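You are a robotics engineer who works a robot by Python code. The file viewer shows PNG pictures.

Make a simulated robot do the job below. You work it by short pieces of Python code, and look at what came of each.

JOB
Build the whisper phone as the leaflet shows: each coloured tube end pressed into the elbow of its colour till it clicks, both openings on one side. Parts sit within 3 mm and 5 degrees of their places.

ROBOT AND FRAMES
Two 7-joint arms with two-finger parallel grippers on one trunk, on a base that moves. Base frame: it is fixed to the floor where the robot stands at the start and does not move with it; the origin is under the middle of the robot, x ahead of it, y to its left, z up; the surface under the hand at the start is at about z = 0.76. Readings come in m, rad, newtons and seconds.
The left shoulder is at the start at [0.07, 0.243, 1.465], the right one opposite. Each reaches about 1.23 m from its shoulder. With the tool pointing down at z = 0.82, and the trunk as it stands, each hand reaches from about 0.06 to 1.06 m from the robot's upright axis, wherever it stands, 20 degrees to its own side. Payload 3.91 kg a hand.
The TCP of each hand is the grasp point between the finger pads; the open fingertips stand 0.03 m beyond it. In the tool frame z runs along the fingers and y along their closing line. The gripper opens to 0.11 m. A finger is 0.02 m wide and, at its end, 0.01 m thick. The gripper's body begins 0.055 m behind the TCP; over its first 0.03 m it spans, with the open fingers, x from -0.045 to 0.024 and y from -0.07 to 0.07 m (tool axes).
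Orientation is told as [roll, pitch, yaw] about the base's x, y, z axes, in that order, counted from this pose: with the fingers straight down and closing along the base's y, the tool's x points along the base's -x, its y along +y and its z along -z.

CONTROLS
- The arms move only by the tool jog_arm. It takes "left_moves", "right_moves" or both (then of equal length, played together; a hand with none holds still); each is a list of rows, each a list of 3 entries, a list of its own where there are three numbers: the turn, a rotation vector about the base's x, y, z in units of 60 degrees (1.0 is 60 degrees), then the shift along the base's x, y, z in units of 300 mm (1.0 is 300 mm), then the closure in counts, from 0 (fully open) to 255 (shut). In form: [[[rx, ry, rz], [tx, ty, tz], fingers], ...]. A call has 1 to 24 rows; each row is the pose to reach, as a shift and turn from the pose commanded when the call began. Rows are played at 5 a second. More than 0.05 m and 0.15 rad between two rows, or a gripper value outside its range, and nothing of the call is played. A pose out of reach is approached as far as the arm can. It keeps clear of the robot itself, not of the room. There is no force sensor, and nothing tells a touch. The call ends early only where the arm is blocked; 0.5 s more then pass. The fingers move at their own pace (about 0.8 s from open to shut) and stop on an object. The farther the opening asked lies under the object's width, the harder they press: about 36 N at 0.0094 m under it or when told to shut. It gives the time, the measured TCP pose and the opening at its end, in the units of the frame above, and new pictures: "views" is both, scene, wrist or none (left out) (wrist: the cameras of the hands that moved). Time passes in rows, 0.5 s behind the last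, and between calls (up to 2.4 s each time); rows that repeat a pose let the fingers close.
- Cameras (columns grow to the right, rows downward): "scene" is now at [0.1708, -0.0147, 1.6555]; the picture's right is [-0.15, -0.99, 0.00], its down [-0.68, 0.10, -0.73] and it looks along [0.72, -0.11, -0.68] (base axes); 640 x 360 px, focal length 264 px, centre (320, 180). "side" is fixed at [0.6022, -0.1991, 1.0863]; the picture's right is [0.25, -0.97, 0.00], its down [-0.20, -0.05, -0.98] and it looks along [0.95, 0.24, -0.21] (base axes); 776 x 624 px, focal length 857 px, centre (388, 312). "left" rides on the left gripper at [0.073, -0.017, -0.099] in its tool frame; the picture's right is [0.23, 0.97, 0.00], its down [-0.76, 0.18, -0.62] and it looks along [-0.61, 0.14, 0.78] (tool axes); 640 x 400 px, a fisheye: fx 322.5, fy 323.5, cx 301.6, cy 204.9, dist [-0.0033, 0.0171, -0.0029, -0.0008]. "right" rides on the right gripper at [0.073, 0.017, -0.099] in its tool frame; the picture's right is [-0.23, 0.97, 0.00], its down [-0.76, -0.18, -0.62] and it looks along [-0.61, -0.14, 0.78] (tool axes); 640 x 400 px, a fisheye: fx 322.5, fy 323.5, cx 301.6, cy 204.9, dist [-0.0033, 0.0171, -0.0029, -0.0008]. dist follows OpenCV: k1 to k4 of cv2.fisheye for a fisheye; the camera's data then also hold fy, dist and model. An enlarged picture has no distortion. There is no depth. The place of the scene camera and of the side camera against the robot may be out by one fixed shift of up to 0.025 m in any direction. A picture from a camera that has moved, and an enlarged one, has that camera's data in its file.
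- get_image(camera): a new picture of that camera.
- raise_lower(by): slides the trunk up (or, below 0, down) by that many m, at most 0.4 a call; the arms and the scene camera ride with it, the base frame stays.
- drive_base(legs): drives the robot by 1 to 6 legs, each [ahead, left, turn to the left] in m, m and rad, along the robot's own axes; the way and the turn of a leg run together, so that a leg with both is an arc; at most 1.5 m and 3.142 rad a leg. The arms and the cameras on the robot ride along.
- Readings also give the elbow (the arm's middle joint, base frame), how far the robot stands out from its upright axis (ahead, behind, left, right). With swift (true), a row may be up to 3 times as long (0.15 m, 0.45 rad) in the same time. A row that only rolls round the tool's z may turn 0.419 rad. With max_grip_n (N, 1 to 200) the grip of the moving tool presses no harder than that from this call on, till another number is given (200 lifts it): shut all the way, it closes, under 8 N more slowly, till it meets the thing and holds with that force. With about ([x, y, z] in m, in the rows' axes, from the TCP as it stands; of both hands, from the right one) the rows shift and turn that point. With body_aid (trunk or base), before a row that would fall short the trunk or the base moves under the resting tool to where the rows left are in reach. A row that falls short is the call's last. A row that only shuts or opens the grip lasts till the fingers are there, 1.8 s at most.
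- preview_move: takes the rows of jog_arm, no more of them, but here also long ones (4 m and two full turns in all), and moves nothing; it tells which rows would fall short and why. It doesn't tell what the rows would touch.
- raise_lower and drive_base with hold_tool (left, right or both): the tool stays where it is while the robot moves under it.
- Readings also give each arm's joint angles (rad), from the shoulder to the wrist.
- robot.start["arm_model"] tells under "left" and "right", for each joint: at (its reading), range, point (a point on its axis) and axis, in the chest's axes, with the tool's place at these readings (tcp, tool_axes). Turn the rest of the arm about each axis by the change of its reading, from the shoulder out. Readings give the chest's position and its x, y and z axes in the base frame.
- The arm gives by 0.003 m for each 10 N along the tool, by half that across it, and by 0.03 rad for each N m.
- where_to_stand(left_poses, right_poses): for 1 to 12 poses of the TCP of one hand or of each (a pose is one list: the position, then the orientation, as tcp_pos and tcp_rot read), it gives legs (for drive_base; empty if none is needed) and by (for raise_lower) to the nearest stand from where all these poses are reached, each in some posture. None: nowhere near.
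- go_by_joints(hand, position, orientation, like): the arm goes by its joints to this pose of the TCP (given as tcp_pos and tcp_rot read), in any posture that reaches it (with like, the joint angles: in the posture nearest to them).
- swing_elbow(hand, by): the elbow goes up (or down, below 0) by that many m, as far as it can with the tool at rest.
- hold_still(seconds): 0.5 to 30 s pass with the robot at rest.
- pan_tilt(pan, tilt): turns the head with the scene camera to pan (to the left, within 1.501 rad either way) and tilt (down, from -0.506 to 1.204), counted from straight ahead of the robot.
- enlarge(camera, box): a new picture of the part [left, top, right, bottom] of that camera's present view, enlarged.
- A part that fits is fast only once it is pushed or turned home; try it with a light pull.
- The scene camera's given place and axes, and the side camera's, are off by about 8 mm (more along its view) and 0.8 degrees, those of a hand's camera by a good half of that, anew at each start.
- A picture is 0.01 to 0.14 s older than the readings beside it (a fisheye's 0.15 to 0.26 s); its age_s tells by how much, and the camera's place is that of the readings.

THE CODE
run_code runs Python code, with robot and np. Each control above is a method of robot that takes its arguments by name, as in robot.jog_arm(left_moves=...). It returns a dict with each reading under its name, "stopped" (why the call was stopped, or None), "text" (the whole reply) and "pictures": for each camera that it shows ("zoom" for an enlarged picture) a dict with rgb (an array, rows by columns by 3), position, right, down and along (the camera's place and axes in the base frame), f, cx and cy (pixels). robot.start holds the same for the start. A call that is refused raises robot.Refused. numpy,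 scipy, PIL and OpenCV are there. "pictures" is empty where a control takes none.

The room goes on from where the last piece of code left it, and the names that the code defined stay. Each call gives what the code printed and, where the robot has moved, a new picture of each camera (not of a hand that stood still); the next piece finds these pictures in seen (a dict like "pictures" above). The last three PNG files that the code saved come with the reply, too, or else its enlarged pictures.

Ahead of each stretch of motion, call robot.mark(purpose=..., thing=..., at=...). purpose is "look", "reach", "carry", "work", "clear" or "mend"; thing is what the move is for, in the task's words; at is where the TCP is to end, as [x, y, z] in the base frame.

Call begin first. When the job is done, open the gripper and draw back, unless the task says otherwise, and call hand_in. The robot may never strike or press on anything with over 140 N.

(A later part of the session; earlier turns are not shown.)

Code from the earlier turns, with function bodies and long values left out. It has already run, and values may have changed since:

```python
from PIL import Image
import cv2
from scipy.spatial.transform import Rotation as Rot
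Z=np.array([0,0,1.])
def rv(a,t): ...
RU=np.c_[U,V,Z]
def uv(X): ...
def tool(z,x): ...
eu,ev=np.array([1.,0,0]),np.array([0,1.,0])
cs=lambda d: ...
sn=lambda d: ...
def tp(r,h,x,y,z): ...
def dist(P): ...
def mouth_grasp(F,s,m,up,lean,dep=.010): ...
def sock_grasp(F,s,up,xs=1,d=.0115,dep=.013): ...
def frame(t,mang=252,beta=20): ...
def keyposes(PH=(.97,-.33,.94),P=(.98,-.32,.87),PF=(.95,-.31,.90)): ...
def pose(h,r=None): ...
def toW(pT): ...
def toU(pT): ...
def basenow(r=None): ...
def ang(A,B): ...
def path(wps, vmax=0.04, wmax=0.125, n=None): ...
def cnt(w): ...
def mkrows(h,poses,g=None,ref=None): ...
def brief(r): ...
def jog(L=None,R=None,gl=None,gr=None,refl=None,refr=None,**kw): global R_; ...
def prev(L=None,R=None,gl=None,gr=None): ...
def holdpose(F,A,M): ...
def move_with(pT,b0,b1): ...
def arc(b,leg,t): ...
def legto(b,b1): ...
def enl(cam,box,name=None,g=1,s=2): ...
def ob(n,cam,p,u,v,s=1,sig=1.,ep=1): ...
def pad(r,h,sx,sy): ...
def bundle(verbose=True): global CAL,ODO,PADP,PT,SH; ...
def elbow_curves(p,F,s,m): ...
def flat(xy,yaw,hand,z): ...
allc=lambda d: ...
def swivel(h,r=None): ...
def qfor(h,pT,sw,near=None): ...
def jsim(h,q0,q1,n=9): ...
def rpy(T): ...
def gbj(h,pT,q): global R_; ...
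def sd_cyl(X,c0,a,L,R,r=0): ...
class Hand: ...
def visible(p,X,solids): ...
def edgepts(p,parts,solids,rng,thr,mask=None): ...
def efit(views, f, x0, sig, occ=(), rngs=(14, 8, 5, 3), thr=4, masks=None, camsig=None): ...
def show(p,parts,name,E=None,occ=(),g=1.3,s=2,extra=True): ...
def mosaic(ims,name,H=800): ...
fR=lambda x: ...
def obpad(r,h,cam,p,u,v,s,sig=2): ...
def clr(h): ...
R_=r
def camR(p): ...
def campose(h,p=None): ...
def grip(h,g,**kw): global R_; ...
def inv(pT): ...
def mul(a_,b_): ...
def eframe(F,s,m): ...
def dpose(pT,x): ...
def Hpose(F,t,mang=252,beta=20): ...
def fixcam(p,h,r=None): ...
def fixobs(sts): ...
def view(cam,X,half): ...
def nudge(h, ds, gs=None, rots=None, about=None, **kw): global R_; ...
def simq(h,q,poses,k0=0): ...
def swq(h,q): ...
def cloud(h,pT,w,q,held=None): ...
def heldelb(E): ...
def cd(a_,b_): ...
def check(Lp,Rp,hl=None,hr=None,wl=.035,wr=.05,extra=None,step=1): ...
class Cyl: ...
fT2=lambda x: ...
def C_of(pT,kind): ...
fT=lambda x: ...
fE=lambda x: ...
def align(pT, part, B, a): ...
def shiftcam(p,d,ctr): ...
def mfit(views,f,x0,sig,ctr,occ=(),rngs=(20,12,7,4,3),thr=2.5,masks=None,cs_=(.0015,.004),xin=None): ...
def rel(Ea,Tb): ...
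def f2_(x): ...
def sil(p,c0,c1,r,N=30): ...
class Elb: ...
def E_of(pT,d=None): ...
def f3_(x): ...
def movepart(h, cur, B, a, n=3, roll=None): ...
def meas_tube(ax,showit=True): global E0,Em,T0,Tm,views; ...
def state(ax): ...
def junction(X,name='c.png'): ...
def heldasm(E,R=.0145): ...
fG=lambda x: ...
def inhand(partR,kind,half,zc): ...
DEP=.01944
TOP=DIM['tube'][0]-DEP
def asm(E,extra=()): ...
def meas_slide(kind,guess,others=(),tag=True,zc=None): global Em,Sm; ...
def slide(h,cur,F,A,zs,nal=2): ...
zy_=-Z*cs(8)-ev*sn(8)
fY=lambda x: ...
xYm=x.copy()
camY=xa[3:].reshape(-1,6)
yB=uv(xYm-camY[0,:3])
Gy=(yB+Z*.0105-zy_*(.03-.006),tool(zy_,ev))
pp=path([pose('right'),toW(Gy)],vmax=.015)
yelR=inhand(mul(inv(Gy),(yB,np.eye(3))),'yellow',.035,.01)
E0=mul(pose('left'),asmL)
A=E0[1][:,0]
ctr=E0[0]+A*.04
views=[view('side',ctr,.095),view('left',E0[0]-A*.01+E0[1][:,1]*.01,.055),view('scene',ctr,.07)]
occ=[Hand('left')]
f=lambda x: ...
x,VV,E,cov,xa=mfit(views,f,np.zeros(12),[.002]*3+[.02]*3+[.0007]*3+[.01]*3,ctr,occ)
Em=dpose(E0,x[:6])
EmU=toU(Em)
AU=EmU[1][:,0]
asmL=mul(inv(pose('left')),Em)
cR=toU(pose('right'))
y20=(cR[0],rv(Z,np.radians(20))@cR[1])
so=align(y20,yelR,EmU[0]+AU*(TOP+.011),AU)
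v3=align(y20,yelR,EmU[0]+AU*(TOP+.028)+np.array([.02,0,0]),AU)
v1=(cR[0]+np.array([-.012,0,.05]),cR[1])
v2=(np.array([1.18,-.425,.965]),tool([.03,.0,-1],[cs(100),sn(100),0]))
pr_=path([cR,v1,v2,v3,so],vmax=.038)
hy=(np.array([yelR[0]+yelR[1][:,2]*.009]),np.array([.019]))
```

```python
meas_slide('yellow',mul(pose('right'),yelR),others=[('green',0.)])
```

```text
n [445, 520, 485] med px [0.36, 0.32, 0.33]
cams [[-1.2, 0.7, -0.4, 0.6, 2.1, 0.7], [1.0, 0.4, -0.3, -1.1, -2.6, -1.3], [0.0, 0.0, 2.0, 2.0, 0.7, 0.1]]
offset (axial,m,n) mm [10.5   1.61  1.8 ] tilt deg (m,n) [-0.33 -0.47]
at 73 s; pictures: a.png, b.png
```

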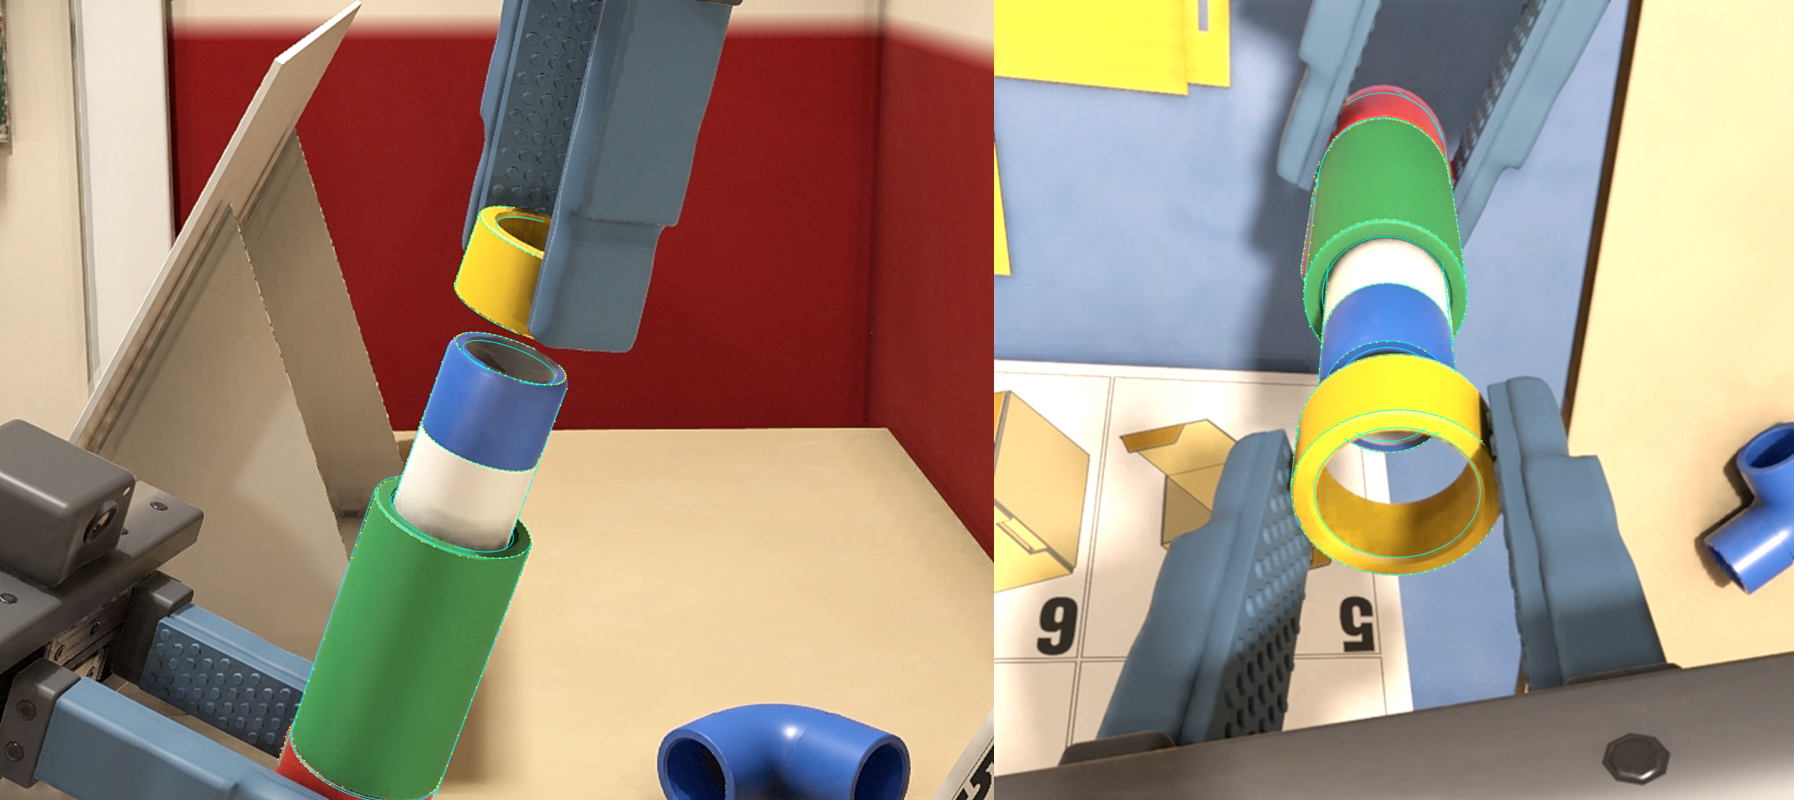

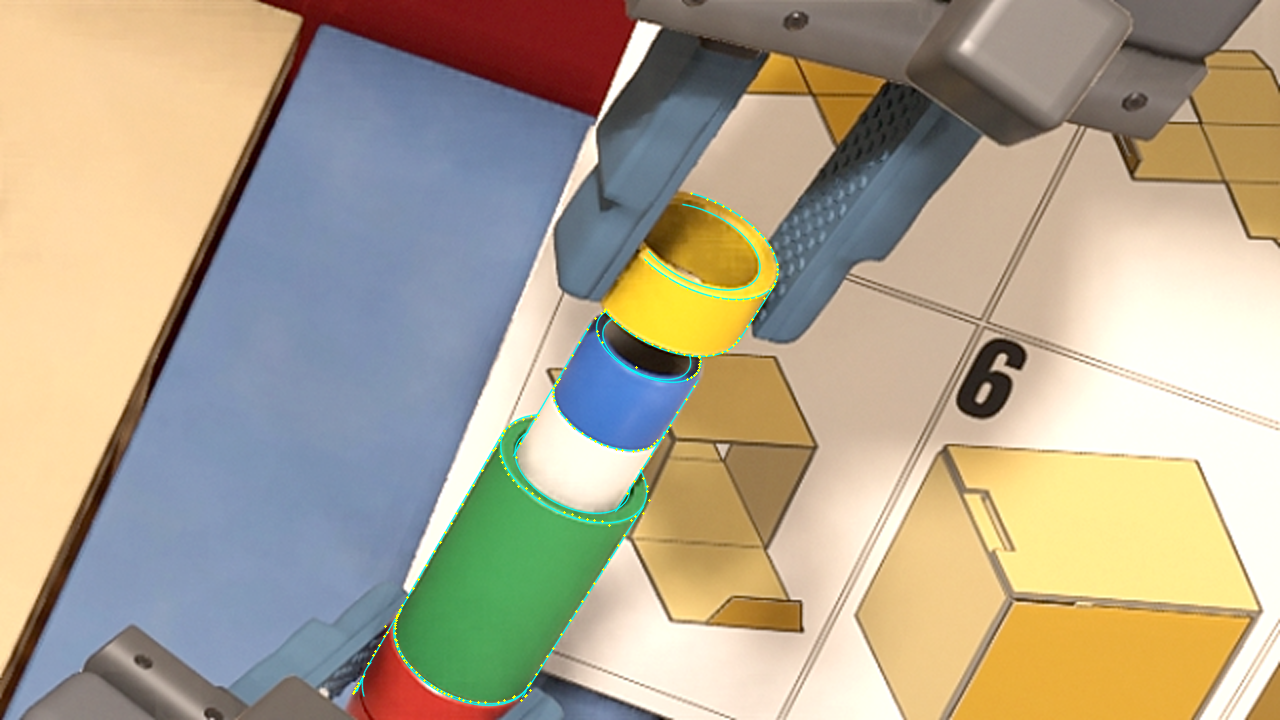

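```python
A=Em[1][:,0]
r=slide('right',Sm,Em[0],A,[TOP+.007,TOP+.004,TOP+.001,TOP-.005,TOP-.014,TOP-.025,TOP-.034,.0632])
meas_slide('yellow',(Em[0]+A*.0632,tool(A,Em[1][:,1])),others=[('green',0.)]); print('ring above rim mm',(Sm[0]-Em[0])@Em[1][:,0]*1000)
```

```text
moved mm [  4.3221  18.7115 -43.6   ] asked [  3.2876  17.3238 -45.0382]
t 74.9 stopped None
left uvz [ 0.948  -0.2974  0.8781] rot [0.0, -1.221, -1.635] w 0.0343 q [0.164, 0.134, -1.173, 1.73, -0.087, -0.461, 0.307] elb [1.2118 0.3324 0.9354]
right uvz [ 0.9305 -0.3474  0.9774] rot [0.201, 0.158, -0.965] w 0.0345 q [1.255, 1.351, -1.902, 2.178, 1.346, -0.956, 1.222] elb [ 0.4667 -0.4003  1.4085]
n [367, 419, 400] med px [0.54, 0.38, 0.5]
cams [[-1.4, 0.1, -1.2, -1.9, -1.8, -0.2], [0.6, -0.7, 0.3, -0.0, -0.2, 1.3], [0.1, 0.4, 2.2, 2.2, 1.0, 0.3]]
offset (axial,m,n) mm [-36.71  -0.62   0.25] tilt deg (m,n) [0.78 0.51]
ring above rim mm 64.3487343795551
at 75 s; pictures: scene, right, side, a.png, b.png
```

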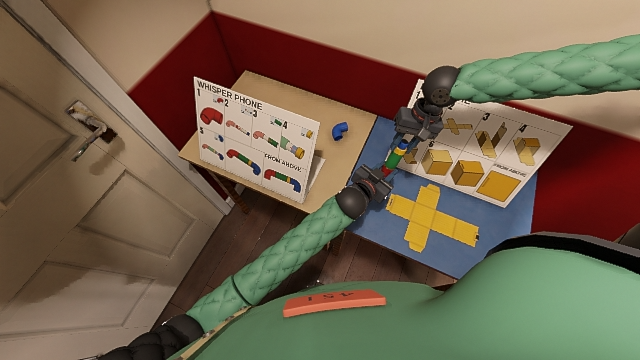

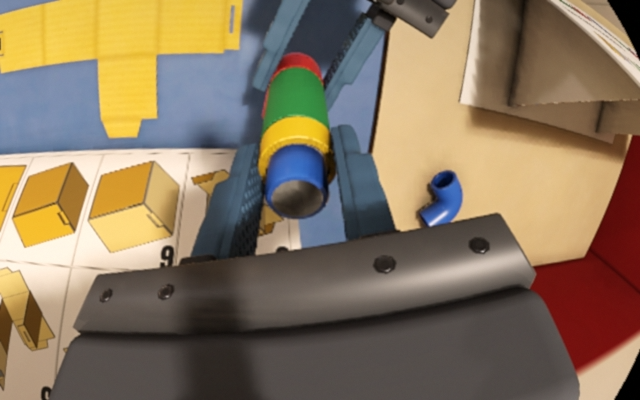

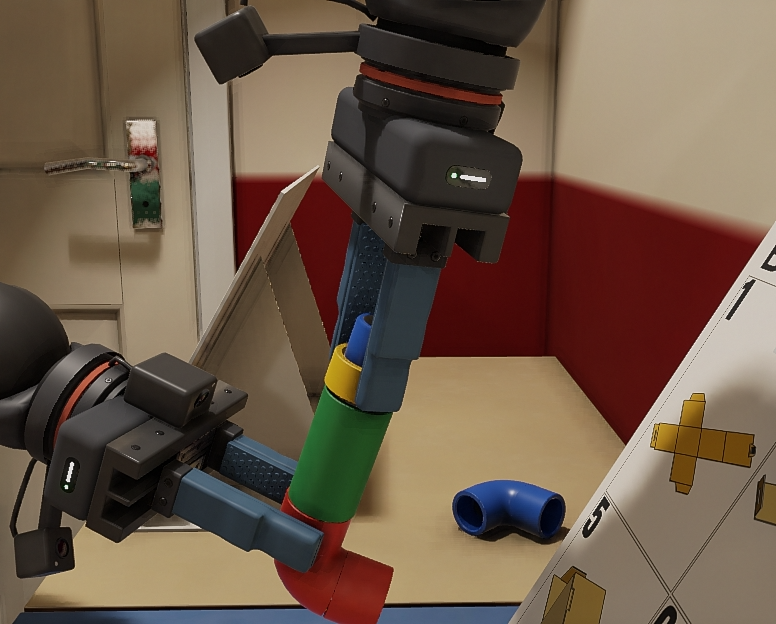

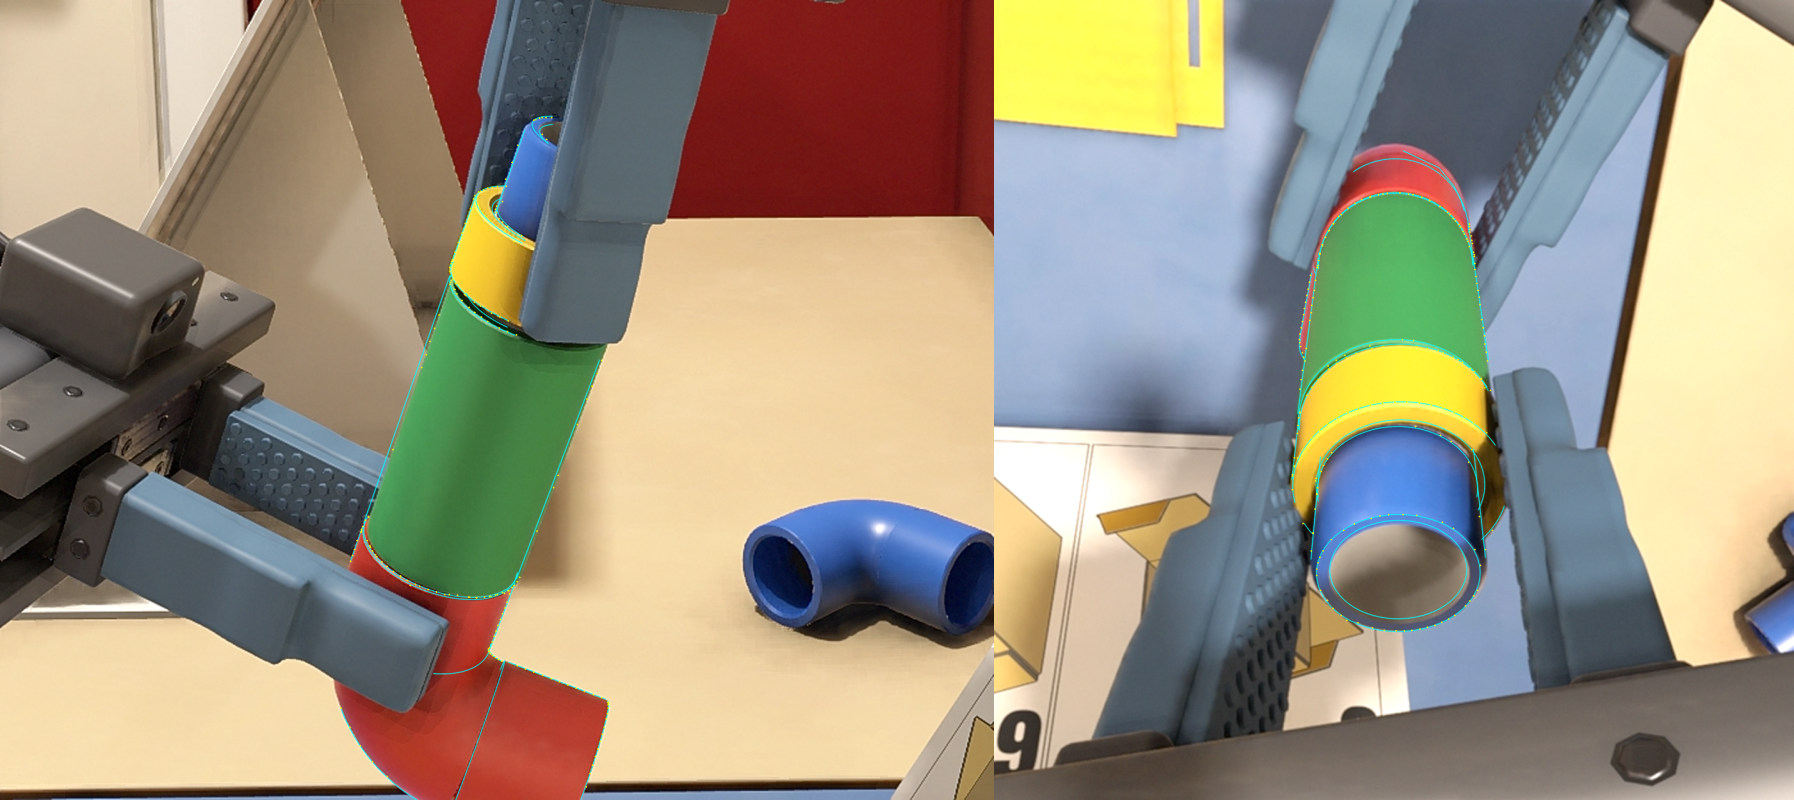

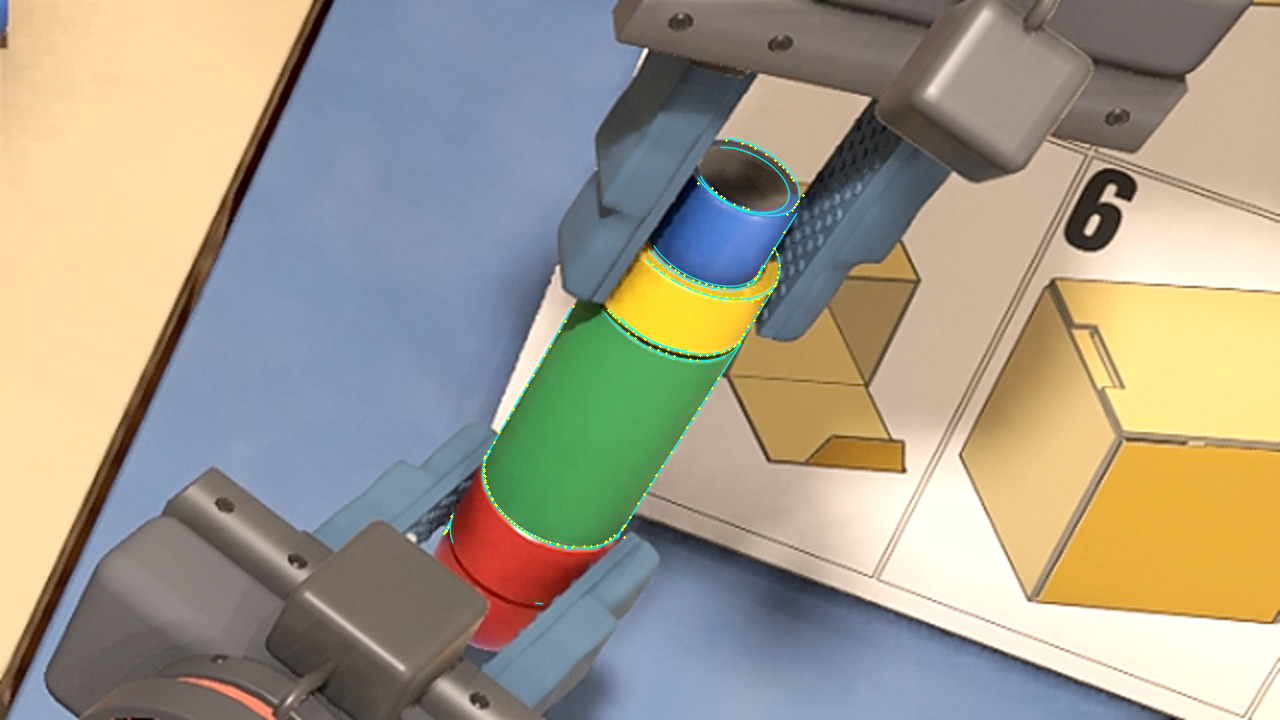

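```python
def sock_grasp(F,s,up,d=.0118,dep=.0125): return F-s*d+up*(.03-dep),tool(-up,s)
Fb_,sb,mb=flat(RU@np.array([1.152,-.4182,0]),np.radians(146.9),1,.7777); Fb_,sb,mb=uv(Fb_),uv(sb),uv(mb)
Gb=sock_grasp(Fb_,sb,Z); preB=(Gb[0]+Z*.05,Gb[1]); blueR=mul(inv(Gb),eframe(Fb_,sb,mb)); print(Gb[0],blueR)
Lf=Hpose([.915,-.275,.895],22,mang=230,beta=9)[0]; Ef=mul(Lf,asmL); Af,Mf=Ef[1][:,0],Ef[1][:,1]; print(Ef[0],Af,Mf)
SEAT=TOP-DEP
def bluepose(E,z): return mul(eframe(E[0]+E[1][:,0]*z,-E[1][:,0],E[1][:,1]),inv(blueR))
cR=toU(pose('right')); cL=toU(pose('left')); o1=(cR[0]+AU*.062,cR[1]); m1=(np.array([1.06,-.40,.99]),tool([.0,.08,-1],[cs(122),sn(122),0]))
pr_=[cR]+path([cR,o1,m1,preB],vmax=.028); n=len(pr_); k=7; print(n)
pl_=[cL]*k+path([cL,Lf],n=11); pr_+=[preB]*(len(pl_)-n)
check(pl_,pr_,hl=heldasm(asmL,.019),wr=.054); check([Lf],[Gb],hl=heldasm(asmL,.019),wr=.05); check([Lf],[bluepose(Ef,SEAT)],wr=.035)
```

```text
[ 1.16   -0.4269  0.7952] (array([0.0118, 0.    , 0.0175]), array([[ 1., -0.,  0.],
       [-0., -1.,  0.],
       [ 0.,  0., -1.]]))
[ 0.9152 -0.2746  0.8941] [ 0.6746 -0.6435  0.3615] [-0.5509 -0.765  -0.3336]
17
0 [ 0.948 -0.297  0.878] [ 0.931 -0.347  0.977] LR 3 Lroom 52 Rroom 106 sw 17 108 mg 0.52 0.36 q6L -0.46 
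1 [ 0.948 -0.297  0.878] [ 0.928 -0.351  0.99 ] LR 2 Lroom 52 Rroom 109 sw 17 107 mg 0.52 0.35 q6L -0.46 
2 [ 0.948 -0.297  0.878] [ 0.925 -0.358  1.016] LR 12 Lroom 52 Rroom 115 sw 17 106 mg 0.52 0.33 q6L -0.46 
3 [ 0.948 -0.297  0.878] [ 0.927 -0.371  1.035] LR 29 Lroom 52 Rroom 113 sw 17 105 mg 0.52 0.34 q6L -0.46 
4 [ 0.948 -0.297  0.878] [ 0.951 -0.38   1.029] LR 23 Lroom 52 Rroom 103 sw 17 104 mg 0.52 0.37 q6L -0.46 
5 [ 0.948 -0.297  0.878] [ 0.976 -0.385  1.022] LR 26 Lroom 52 Rroom 96 sw 17 103 mg 0.52 0.40 q6L -0.46 
6 [ 0.948 -0.297  0.878] [ 1.002 -0.389  1.014] LR 39 Lroom 52 Rroom 86 sw 17 103 mg 0.52 0.43 q6L -0.46 
7 [ 0.946 -0.295  0.879] [ 1.027 -0.394  1.005] LR 56 Lroom 52 Rroom 75 sw 18 103 mg 0.53 0.47 q6L -0.46 
8 [ 0.943 -0.29   0.88 ] [ 1.051 -0.398  0.995] LR 73 Lroom 53 Rroom 65 sw 19 102 mg 0.54 0.51 q6L -0.45 
9 [ 0.94  -0.286  0.882] [ 1.073 -0.403  0.981] LR 92 Lroom 56 Rroom 58 sw 21 103 mg 0.56 0.55 q6L -0.43 
10 [ 0.937 -0.281  0.884] [ 1.093 -0.408  0.963] LR 105 Lroom 57 Rroom 54 sw 22 103 mg 0.57 0.60 q6L -0.41 
11 [ 0.934 -0.276  0.885] [ 1.11  -0.413  0.943] LR 107 Lroom 61 Rroom 52 sw 24 103 mg 0.58 0.65 q6L -0.39 
12 [ 0.931 -0.272  0.887] [ 1.125 -0.417  0.921] LR 104 Lroom 65 Rroom 51 sw 25 103 mg 0.59 0.68 q6L -0.36 
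13 [ 0.928 -0.267  0.888] [ 1.138 -0.42   0.898] LR 102 Lroom 69 Rroom 52 sw 27 104 mg 0.61 0.67 q6L -0.32 
14 [ 0.925 -0.262  0.89 ] [ 1.149 -0.424  0.874] LR 102 Lroom 74 Rroom 54 sw 30 104 mg 0.62 0.67 q6L -0.28 
15 [ 0.922 -0.258  0.891] [ 1.157 -0.426  0.854] LR 104 Lroom 80 Rroom 56 sw 32 105 mg 0.63 0.66 q6L -0.22 
16 [ 0.919 -0.254  0.893] [ 1.16  -0.427  0.845] LR 105 Lroom 82 Rroom 52 sw 35 105 mg 0.64 0.66 q6L -0.17 
17 [ 0.918 -0.252  0.893] [ 1.16  -0.427  0.845] LR 106 Lroom 81 Rroom 52 sw 36 105 mg 0.65 0.66 q6L -0.15 
0 [ 0.918 -0.252  0.893] [ 1.16  -0.427  0.795] LR 105 Lroom 81 Rroom 4 sw 35 108 mg 0.64 0.61 q6L -0.16 
0 [ 0.918 -0.252  0.893] [ 0.97  -0.335  0.943] LR 55 Lroom 81 Rroom 102 sw 35 112 mg 0.64 0.33 q6L -0.16
at 75 s; pictures: none, as the robot has not moved
```

```python
import inspect
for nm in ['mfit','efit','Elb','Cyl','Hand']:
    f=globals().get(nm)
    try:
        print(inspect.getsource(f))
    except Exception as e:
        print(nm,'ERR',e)
np.set_printoptions(precision=4,suppress=True)
for nm in ['Gb','preB','blueR','Fb_','sb','mb','Lf','Ef','SEAT','Em','asmL','AU','GR']:
    print(nm, globals().get(nm))
print(len(pr_),len(pl_))
for a,b in zip(pr_,pl_): print(a[0],b[0])
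```

```text
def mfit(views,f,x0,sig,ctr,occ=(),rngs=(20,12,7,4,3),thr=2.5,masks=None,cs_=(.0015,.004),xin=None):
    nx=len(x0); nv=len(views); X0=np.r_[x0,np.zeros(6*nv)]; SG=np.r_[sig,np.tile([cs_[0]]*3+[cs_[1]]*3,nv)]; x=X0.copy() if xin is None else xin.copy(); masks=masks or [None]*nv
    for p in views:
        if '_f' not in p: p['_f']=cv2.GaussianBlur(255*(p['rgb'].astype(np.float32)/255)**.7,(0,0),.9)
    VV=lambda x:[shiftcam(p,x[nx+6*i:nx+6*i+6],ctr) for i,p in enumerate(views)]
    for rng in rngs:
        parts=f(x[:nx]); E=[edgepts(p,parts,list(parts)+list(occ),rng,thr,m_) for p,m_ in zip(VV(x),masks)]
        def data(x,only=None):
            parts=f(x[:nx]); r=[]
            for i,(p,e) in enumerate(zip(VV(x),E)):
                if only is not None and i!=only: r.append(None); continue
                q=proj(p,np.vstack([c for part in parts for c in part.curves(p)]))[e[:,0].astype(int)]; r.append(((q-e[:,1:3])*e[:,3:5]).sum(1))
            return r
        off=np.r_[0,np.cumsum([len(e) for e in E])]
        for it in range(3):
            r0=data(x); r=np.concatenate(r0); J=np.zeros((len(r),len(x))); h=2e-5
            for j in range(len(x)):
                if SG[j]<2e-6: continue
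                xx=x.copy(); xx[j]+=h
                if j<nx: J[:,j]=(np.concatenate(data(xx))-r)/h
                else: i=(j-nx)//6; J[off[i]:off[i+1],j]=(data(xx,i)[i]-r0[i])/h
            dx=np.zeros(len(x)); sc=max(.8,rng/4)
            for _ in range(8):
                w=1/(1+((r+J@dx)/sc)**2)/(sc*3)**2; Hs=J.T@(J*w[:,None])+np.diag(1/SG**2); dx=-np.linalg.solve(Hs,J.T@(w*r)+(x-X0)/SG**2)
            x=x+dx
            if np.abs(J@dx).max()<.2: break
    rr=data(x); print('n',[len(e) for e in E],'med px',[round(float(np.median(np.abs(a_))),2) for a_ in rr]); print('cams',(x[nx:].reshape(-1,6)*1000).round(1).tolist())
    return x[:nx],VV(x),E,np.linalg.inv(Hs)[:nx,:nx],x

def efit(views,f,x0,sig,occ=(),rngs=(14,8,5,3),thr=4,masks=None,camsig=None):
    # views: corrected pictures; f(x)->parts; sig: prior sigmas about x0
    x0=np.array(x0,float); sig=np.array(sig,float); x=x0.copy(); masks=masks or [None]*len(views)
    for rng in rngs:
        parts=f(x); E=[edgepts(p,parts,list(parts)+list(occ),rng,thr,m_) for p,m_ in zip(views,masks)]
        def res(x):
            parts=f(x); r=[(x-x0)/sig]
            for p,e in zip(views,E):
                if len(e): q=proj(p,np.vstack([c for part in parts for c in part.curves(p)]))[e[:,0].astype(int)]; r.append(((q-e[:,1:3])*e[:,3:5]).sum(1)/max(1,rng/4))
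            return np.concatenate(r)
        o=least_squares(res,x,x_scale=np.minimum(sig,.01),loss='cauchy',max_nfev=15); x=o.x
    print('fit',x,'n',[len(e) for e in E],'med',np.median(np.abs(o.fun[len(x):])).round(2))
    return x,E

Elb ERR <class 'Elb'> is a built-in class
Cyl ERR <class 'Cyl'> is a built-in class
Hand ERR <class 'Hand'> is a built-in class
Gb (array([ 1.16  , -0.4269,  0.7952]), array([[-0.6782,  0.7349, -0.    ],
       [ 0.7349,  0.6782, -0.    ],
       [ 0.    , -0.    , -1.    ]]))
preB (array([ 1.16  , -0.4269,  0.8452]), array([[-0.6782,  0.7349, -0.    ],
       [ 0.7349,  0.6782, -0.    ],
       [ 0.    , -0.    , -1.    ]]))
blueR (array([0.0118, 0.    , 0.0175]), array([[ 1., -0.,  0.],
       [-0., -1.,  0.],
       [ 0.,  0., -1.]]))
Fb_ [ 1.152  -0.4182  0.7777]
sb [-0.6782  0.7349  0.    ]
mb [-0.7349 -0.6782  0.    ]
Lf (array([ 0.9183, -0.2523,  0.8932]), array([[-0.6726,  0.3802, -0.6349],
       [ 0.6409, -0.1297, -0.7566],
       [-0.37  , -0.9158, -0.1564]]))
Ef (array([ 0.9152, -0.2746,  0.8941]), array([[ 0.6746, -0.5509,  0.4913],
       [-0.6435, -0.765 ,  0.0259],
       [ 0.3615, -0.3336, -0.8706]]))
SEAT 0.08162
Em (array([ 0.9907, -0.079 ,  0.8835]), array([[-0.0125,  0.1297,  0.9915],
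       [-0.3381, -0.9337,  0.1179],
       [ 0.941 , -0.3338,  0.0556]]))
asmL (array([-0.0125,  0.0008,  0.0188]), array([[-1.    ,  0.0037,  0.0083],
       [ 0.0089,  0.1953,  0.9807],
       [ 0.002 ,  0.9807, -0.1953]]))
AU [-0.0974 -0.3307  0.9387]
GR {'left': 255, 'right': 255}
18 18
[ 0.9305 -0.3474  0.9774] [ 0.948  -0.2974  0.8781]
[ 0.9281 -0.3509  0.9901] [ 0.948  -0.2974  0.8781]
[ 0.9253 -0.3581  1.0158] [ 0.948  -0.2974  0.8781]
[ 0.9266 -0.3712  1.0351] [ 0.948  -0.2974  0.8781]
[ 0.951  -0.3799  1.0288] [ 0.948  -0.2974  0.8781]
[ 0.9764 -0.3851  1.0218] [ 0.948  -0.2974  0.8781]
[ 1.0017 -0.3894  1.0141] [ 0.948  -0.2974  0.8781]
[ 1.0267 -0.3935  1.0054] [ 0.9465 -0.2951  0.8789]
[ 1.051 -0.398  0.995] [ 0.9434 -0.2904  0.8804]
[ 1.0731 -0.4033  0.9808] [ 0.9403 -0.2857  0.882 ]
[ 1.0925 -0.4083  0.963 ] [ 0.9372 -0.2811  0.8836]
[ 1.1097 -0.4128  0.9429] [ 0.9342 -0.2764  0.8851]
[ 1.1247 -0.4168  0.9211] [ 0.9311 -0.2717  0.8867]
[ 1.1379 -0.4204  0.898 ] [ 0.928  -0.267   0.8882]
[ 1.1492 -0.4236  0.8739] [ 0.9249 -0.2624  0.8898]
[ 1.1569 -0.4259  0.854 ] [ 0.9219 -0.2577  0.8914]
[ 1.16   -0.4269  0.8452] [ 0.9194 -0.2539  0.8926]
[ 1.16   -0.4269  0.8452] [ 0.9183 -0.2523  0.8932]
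at 75 s; pictures: none, as the robot has not moved
```

```python
ps=robot.get_image(camera='scene')['pictures']['scene']; pd=robot.get_image(camera='side')['pictures']['side']
Image.fromarray(cv2.resize(ps['rgb'],None,fx=2,fy=2,interpolation=cv2.INTER_CUBIC)).save('a.png'); Image.fromarray(pd['rgb']).save('b.png')
for beta in (9,12,15,18,20):
  for mang in (230,240):
    Lf_,_=Hpose([.915,-.275,.895],22,mang=mang,beta=beta); E_=mul(Lf_,asmL)
    pl=path([toU(pose('left')),Lf_],n=10); q=simq('left',R_['left_joint angles'],pl)[-1]
    B_=bluepose(E_,SEAT); print(beta,mang,'q',np.round(q,2),'Rz',B_[1][:,2],'Rp',B_[0])
```

```text
9 230 q [ 0.37  0.25 -1.39  1.71  0.89 -0.15  0.7 ] Rz [ 0.4913  0.0259 -0.8706] Rp [ 0.9696 -0.3352  0.9431]
9 240 q [ 0.11  0.17 -1.15  1.74  0.61 -0.23  0.75] Rz [ 0.4793  0.1108 -0.8706] Rp [ 0.9792 -0.3248  0.9431]
12 230 q [ 0.31  0.23 -1.32  1.73  0.85 -0.26  0.68] Rz [ 0.5203  0.0605 -0.8519] Rp [ 0.968  -0.3371  0.9425]
12 240 q [ 0.08  0.15 -1.11  1.76  0.58 -0.32  0.74] Rz [ 0.5019  0.1499 -0.8519] Rp [ 0.978  -0.327   0.9425]
15 230 q [ 0.26  0.21 -1.25  1.75  0.81 -0.37  0.67] Rz [ 0.5486  0.0942 -0.8308] Rp [ 0.9664 -0.339   0.9417]
15 240 q [ 0.05  0.13 -1.08  1.77  0.54 -0.41  0.74] Rz [ 0.5239  0.1881 -0.8308] Rp [ 0.9767 -0.3291  0.9417]
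18 230 q [ 0.22  0.19 -1.2   1.77  0.76 -0.46  0.67] Rz [ 0.5762  0.1271 -0.8074] Rp [ 0.9648 -0.3409  0.9408]
18 240 q [ 0.02  0.11 -1.04  1.79  0.5  -0.49  0.74] Rz [ 0.5453  0.2252 -0.8074] Rp [ 0.9755 -0.3312  0.9408]
20 230 q [ 0.2   0.18 -1.17  1.78  0.73 -0.52  0.68] Rz [ 0.5941  0.1485 -0.7906] Rp [ 0.9638 -0.3421  0.9401]
20 240 q [ 0.01  0.1  -1.02  1.8   0.48 -0.55  0.74] Rz [ 0.5593  0.2494 -0.7906] Rp [ 0.9747 -0.3326  0.9401]
at 75 s; pictures: a.png, b.png
```

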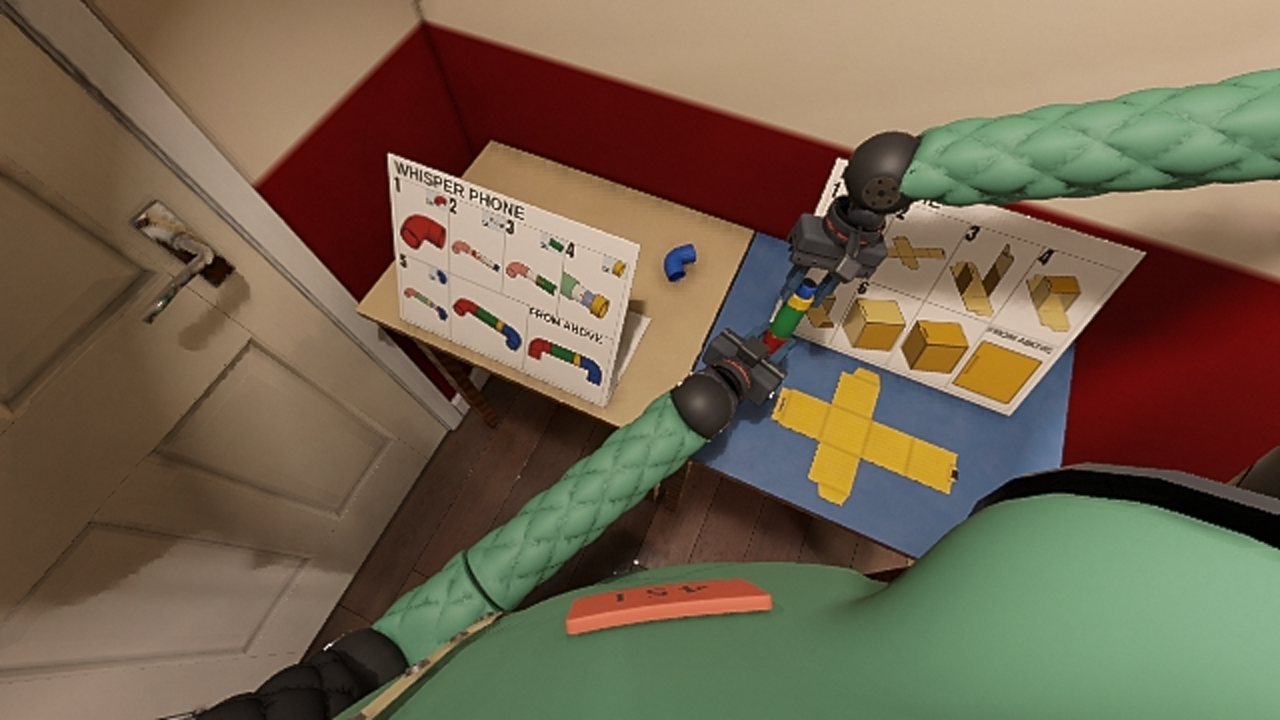

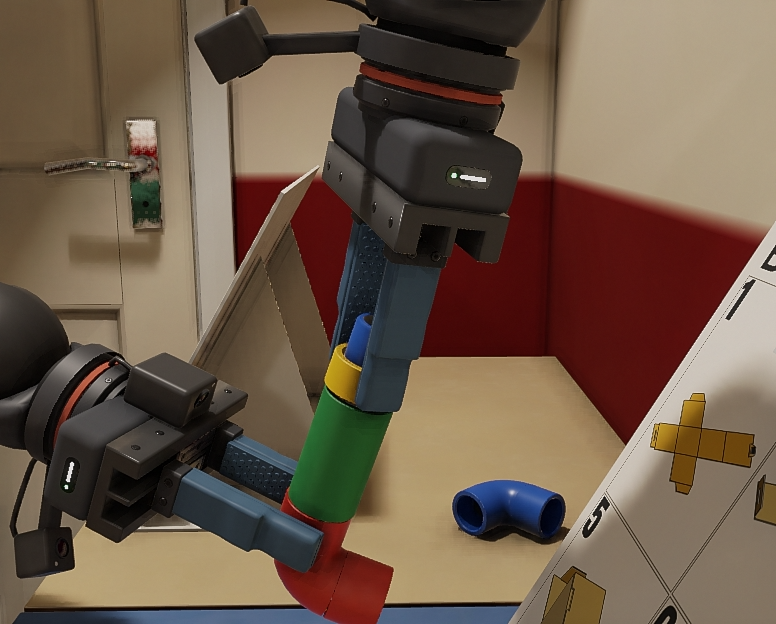

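```python
Lf=Hpose([.915,-.275,.895],22,mang=230,beta=15)[0]; Ef=mul(Lf,asmL)
R0=toU(pose('right')); L0=toU(pose('left')); Eu=toU(Em); A_=Eu[1][:,0]
print('tool z',R0[1][:,2],'A',A_, 'tube top in tool',R0[1].T@(Eu[0]+A_*TOP-R0[0]))
sl=lambda a,b,f:(Rot.from_rotvec(Rot.from_matrix(b@a.T).as_rotvec()*f).as_matrix()@a)
w1=(R0[0]+A_*.068,R0[1]); w2=(np.array([1.05,-.40,1.01]),sl(R0[1],preB[1],.45))
pr_=[R0]+path([R0,w1,w2,preB],vmax=.033)
n=len(pr_); pl_=[L0]*6+path([L0,Lf],n=n-6)
print(n)
hl=heldasm(asmL,.018)
check(pl_,pr_,hl=hl,wl=.035,wr=.054)
for p in pr_: print(p[0].round(3),np.degrees(ang(R0[1],p[1])).round(1))
prev(L=[toW(x) for x in pl_],R=[toW(x) for x in pr_],gr=cnt(.054))
```

```text
tool z [ 0.133   0.2144 -0.9677] A [-0.0951 -0.3247  0.941 ] tube top in tool [-0.0048 -0.0005 -0.0021]
15
0 [ 0.948 -0.297  0.878] [ 0.931 -0.347  0.977] LR 4 Lroom 52 Rroom 106 sw 17 108 mg 0.52 0.36 q6L -0.46 
1 [ 0.948 -0.297  0.878] [ 0.928 -0.351  0.993] LR 3 Lroom 52 Rroom 110 sw 17 107 mg 0.52 0.35 q6L -0.46 
2 [ 0.948 -0.297  0.878] [ 0.925 -0.36   1.024] LR 19 Lroom 52 Rroom 117 sw 17 105 mg 0.52 0.33 q6L -0.46 
3 [ 0.948 -0.297  0.878] [ 0.933 -0.376  1.04 ] LR 34 Lroom 52 Rroom 111 sw 17 104 mg 0.52 0.34 q6L -0.46 
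4 [ 0.948 -0.297  0.878] [ 0.964 -0.384  1.034] LR 30 Lroom 52 Rroom 101 sw 17 103 mg 0.52 0.38 q6L -0.46 
5 [ 0.948 -0.297  0.878] [ 0.995 -0.39   1.027] LR 41 Lroom 52 Rroom 93 sw 17 103 mg 0.52 0.42 q6L -0.46 
6 [ 0.946 -0.294  0.879] [ 1.026 -0.395  1.019] LR 59 Lroom 52 Rroom 80 sw 18 102 mg 0.53 0.46 q6L -0.46 
7 [ 0.942 -0.289  0.881] [ 1.055 -0.401  1.007] LR 79 Lroom 54 Rroom 68 sw 19 102 mg 0.54 0.51 q6L -0.47 
8 [ 0.938 -0.283  0.884] [ 1.081 -0.408  0.988] LR 98 Lroom 56 Rroom 59 sw 20 102 mg 0.55 0.56 q6L -0.47 
9 [ 0.934 -0.277  0.886] [ 1.103 -0.413  0.965] LR 113 Lroom 59 Rroom 54 sw 21 103 mg 0.56 0.62 q6L -0.46 
10 [ 0.931 -0.271  0.888] [ 1.121 -0.417  0.939] LR 112 Lroom 64 Rroom 52 sw 23 103 mg 0.58 0.68 q6L -0.45 
11 [ 0.927 -0.265  0.89 ] [ 1.136 -0.421  0.91 ] LR 108 Lroom 69 Rroom 52 sw 24 104 mg 0.59 0.68 q6L -0.43 
12 [ 0.923 -0.259  0.893] [ 1.149 -0.424  0.881] LR 107 Lroom 76 Rroom 53 sw 25 104 mg 0.60 0.67 q6L -0.40 
13 [ 0.92  -0.254  0.894] [ 1.157 -0.426  0.856] LR 108 Lroom 81 Rroom 56 sw 26 105 mg 0.61 0.66 q6L -0.38 
14 [ 0.918 -0.252  0.895] [ 1.16  -0.427  0.845] LR 109 Lroom 83 Rroom 52 sw 27 105 mg 0.61 0.65 q6L -0.36 
[ 0.931 -0.347  0.977] 0.0
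[ 0.928 -0.351  0.993] 0.0
[ 0.925 -0.36   1.024] 0.3
[ 0.933 -0.376  1.04 ] 1.2
[ 0.964 -0.384  1.034] 3.9
[ 0.995 -0.39   1.027] 6.6
[ 1.026 -0.395  1.019] 9.5
[ 1.055 -0.401  1.007] 13.1
[ 1.081 -0.408  0.988] 16.5
[ 1.103 -0.413  0.965] 19.1
[ 1.121 -0.417  0.939] 21.2
[ 1.136 -0.421  0.91 ] 23.2
[ 1.149 -0.424  0.881] 25.1
[ 1.157 -0.426  0.856] 26.6
[ 1.16  -0.427  0.845] 27.3
every row is in reach
at 75 s; pictures: scene, side
```

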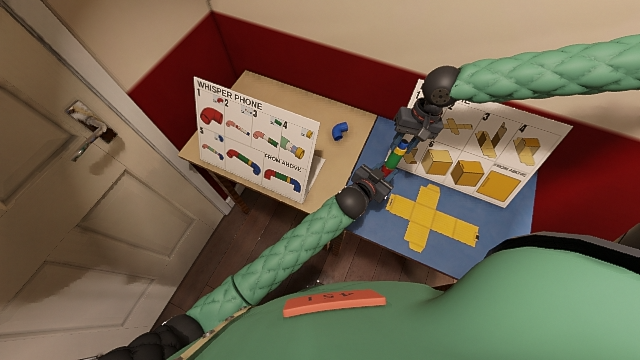

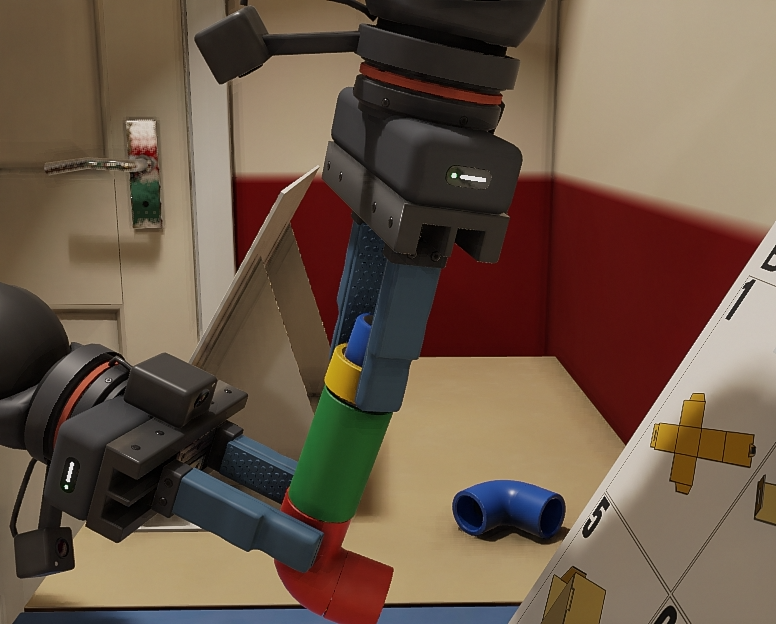

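```python
robot.mark(purpose='clear',thing='yellow ring',at=[float(x) for x in pose('right')[0]])
grip('right',cnt(.054))
robot.mark(purpose='reach',thing='blue elbow',at=[float(x) for x in toW(preB)[0]])
r=jog(L=[toW(x) for x in pl_[1:]],R=[toW(x) for x in pr_[1:]])
clr('left'); clr('right')
```

```text
t 75.4 stopped None
left uvz [ 0.9481 -0.2975  0.878 ] rot [0.0, -1.219, -1.635] w 0.0343 q [0.166, 0.134, -1.173, 1.73, -0.087, -0.461, 0.307] elb [1.2118 0.3324 0.9354]
right uvz [ 0.9313 -0.3484  0.9786] rot [0.203, 0.159, -0.965] w 0.0537 q [1.255, 1.351, -1.902, 2.176, 1.349, -0.956, 1.22] elb [ 0.4688 -0.3955  1.4048]
left err mm [-0.4402 -0.5723  1.0864] deg [ 0.06 -0.05  0.17]
right err mm [-2.2087  1.3552 -1.3   ] deg [-0.13 -0.12 -0.19]
t 79.0 stopped None
left uvz [ 0.9179 -0.2528  0.8963] rot [-1.288, -0.37, -0.552] w 0.0343 q [0.243, 0.218, -1.241, 1.777, 0.771, -0.377, 0.689] elb [1.2713 0.3326 0.947 ]
right uvz [ 1.1578 -0.4255  0.8439] rot [0.0, -0.003, -0.581] w 0.0537 q [1.218, 0.798, -1.923, 1.679, 1.197, -1.012, 1.033] elb [ 0.7393 -0.4622  1.3144]
left clear arm 0.123 hand 0.091 swivel 26 chest z 1.4648
right clear arm 0.056 hand 0.089 swivel 105 chest z 1.4648
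at 79 s; pictures: scene, right, left, side
```

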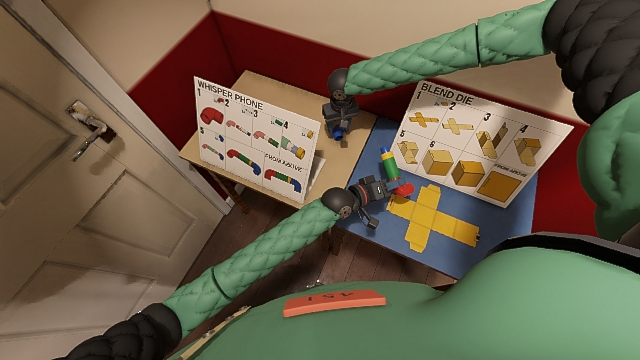

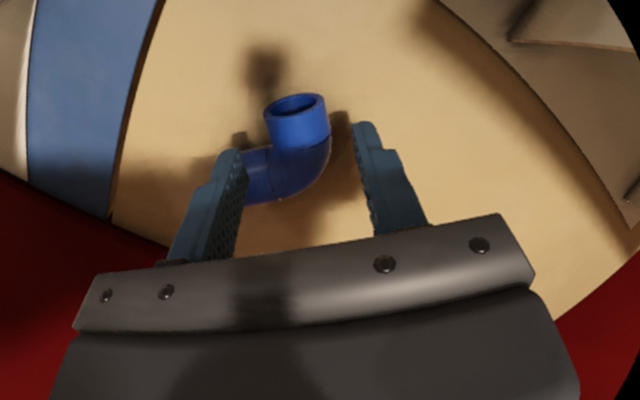

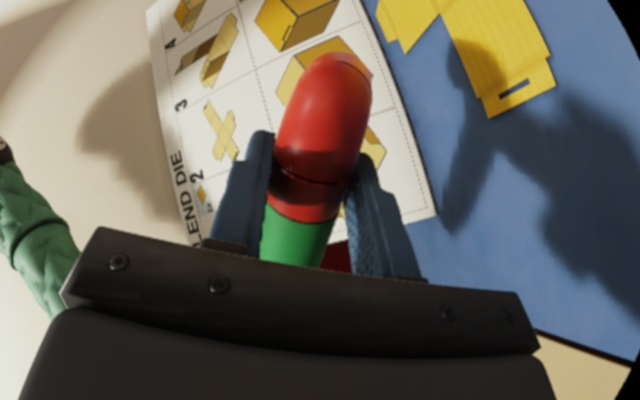

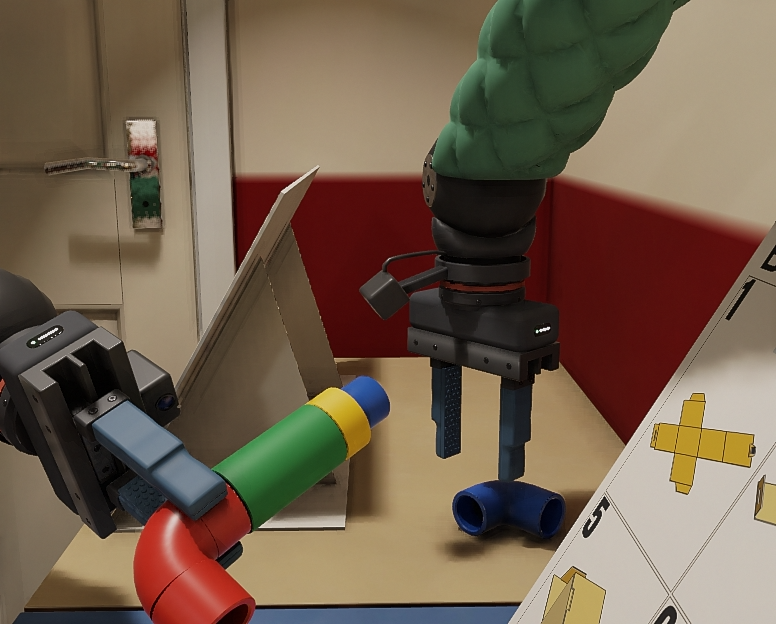

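```python
Fw=RU@Fb_; ctr=Fw-RU@sb*.02+RU@mb*.015
views=[view('right',ctr,.055),view('side',ctr,.06)]; occ=[Hand('right'),Hand('left')]
yaw0=np.arctan2(*(RU@sb)[[1,0]])
def fb(x):
    F,s,m=flat(Fw[:2]+x[:2],yaw0+x[2],1,Fw[2]+x[3]); return eframe(F,s,m)
f=lambda x:[E_of(fb(x))]
x,VV,E,cov,xa=mfit(views,f,np.zeros(4),[.004,.004,.05,.001],ctr,occ,cs_=(.0015,.004),rngs=(30,20,12,7,4,3))
Bl=fb(x); print(x, np.sqrt(np.diag(cov)))
print('blue uvz',uv(Bl[0]),'in tool',mul(inv(pose('right')),Bl))
mosaic([show(VV[i],f(x),None,E[i],occ) for i in(0,1)],'a.png',800)
```

```text
n [176, 304] med px [0.28, 0.29]
cams [[2.0, 0.0, -0.6, 0.3, 1.5, 0.7], [-1.9, -0.1, 0.6, -2.6, -0.2, -0.9]]
[-0.001   0.0003  0.0152  0.    ] [0.0011 0.001  0.0037 0.0007]
blue uvz [ 1.1511 -0.4177  0.7777] in tool (array([0.0105, 0.0004, 0.0662]), array([[ 0.9998, -0.0185, -0.003 ],
       [-0.0185, -0.9998,  0.    ],
       [-0.003 ,  0.0001, -1.    ]]))
at 79 s; pictures: a.png
```

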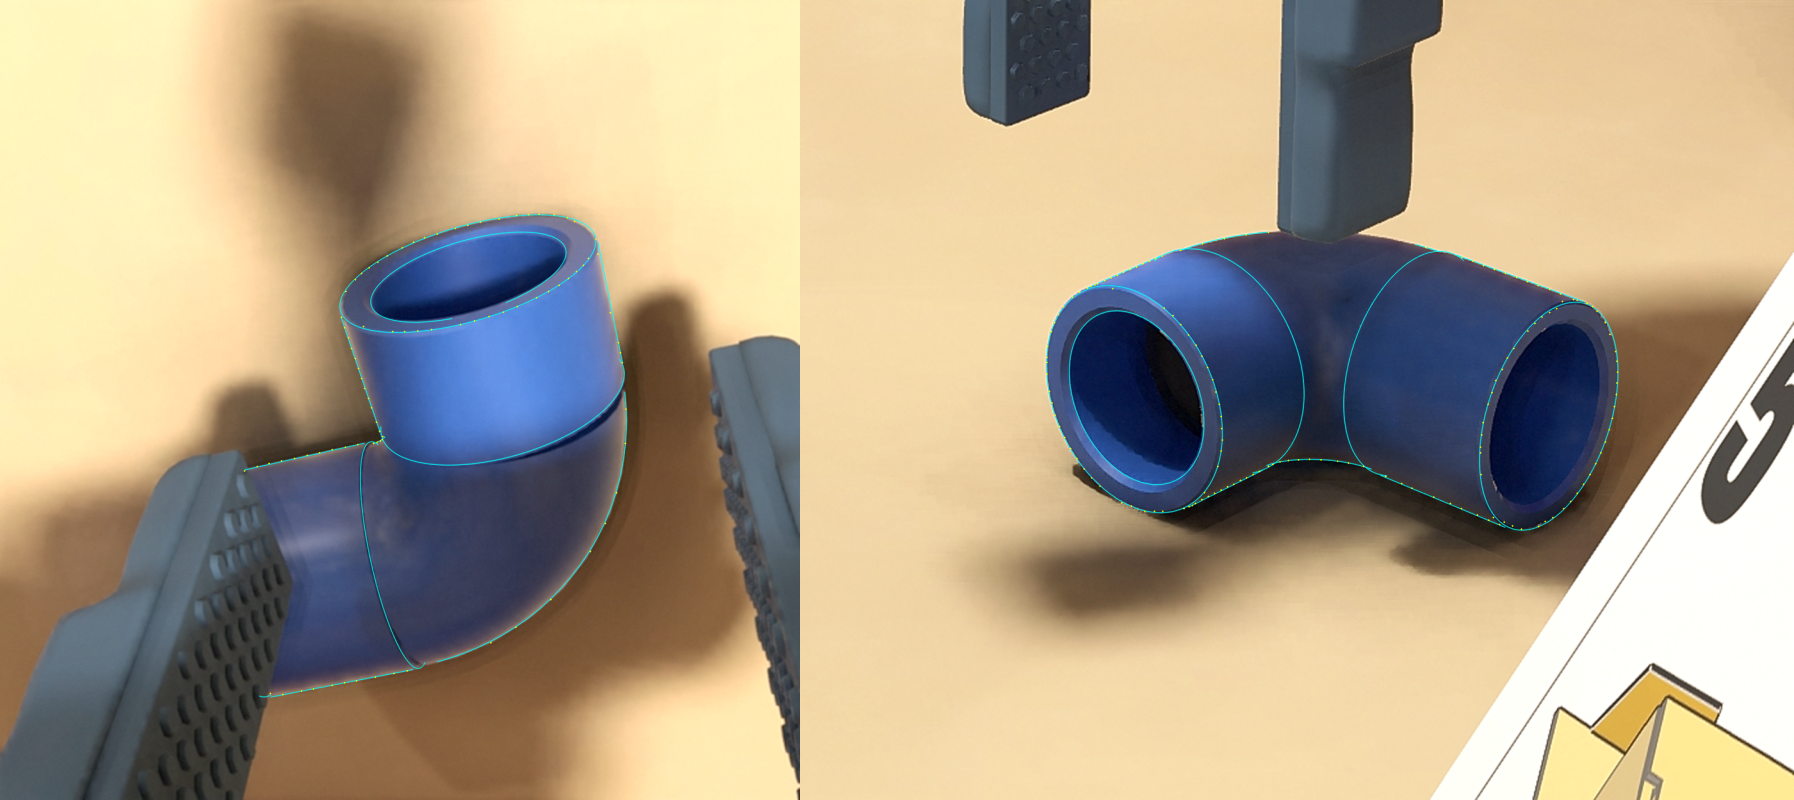

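```python
x1,E1=efit([views[0]],f,x,[.004,.004,.03,.003],occ,rngs=(12,7,4,3),thr=2.5)
Bl1=fb(x1); o=mul(inv(pose('right')),Bl1); print('in tool (right cam only)',o[0],o[1][:,0])
x2,E2=efit([views[1]],f,x,[.004,.004,.03,.003],occ,rngs=(12,7,4,3),thr=2.5)
o2=mul(inv(pose('right')),fb(x2)); print('in tool (side only)',o2[0],o2[1][:,0])
vs=view('side',pose('right')[0]-Z*.03,.075)
mosaic([show(vs,[E_of(fb(x2)),Hand('right')],None,s=1), show(view('right',pose('right')[0]-Z*.04,.08),[E_of(Bl1),Hand('right')],None,s=1)],'a.png',850)
```

```text
(s, h, r=None)
fit [-0.0031  0.0003  0.0138  0.0008] n [186] med 0.3
in tool (right cam only) [ 0.0123 -0.0007  0.0654] [ 0.9998 -0.0171 -0.003 ]
fit [ 0.0016  0.0004  0.0147 -0.0009] n [292] med 0.25
in tool (side only) [0.0084 0.0019 0.0671] [ 0.9998 -0.018  -0.003 ]
at 79 s; pictures: a.png
```

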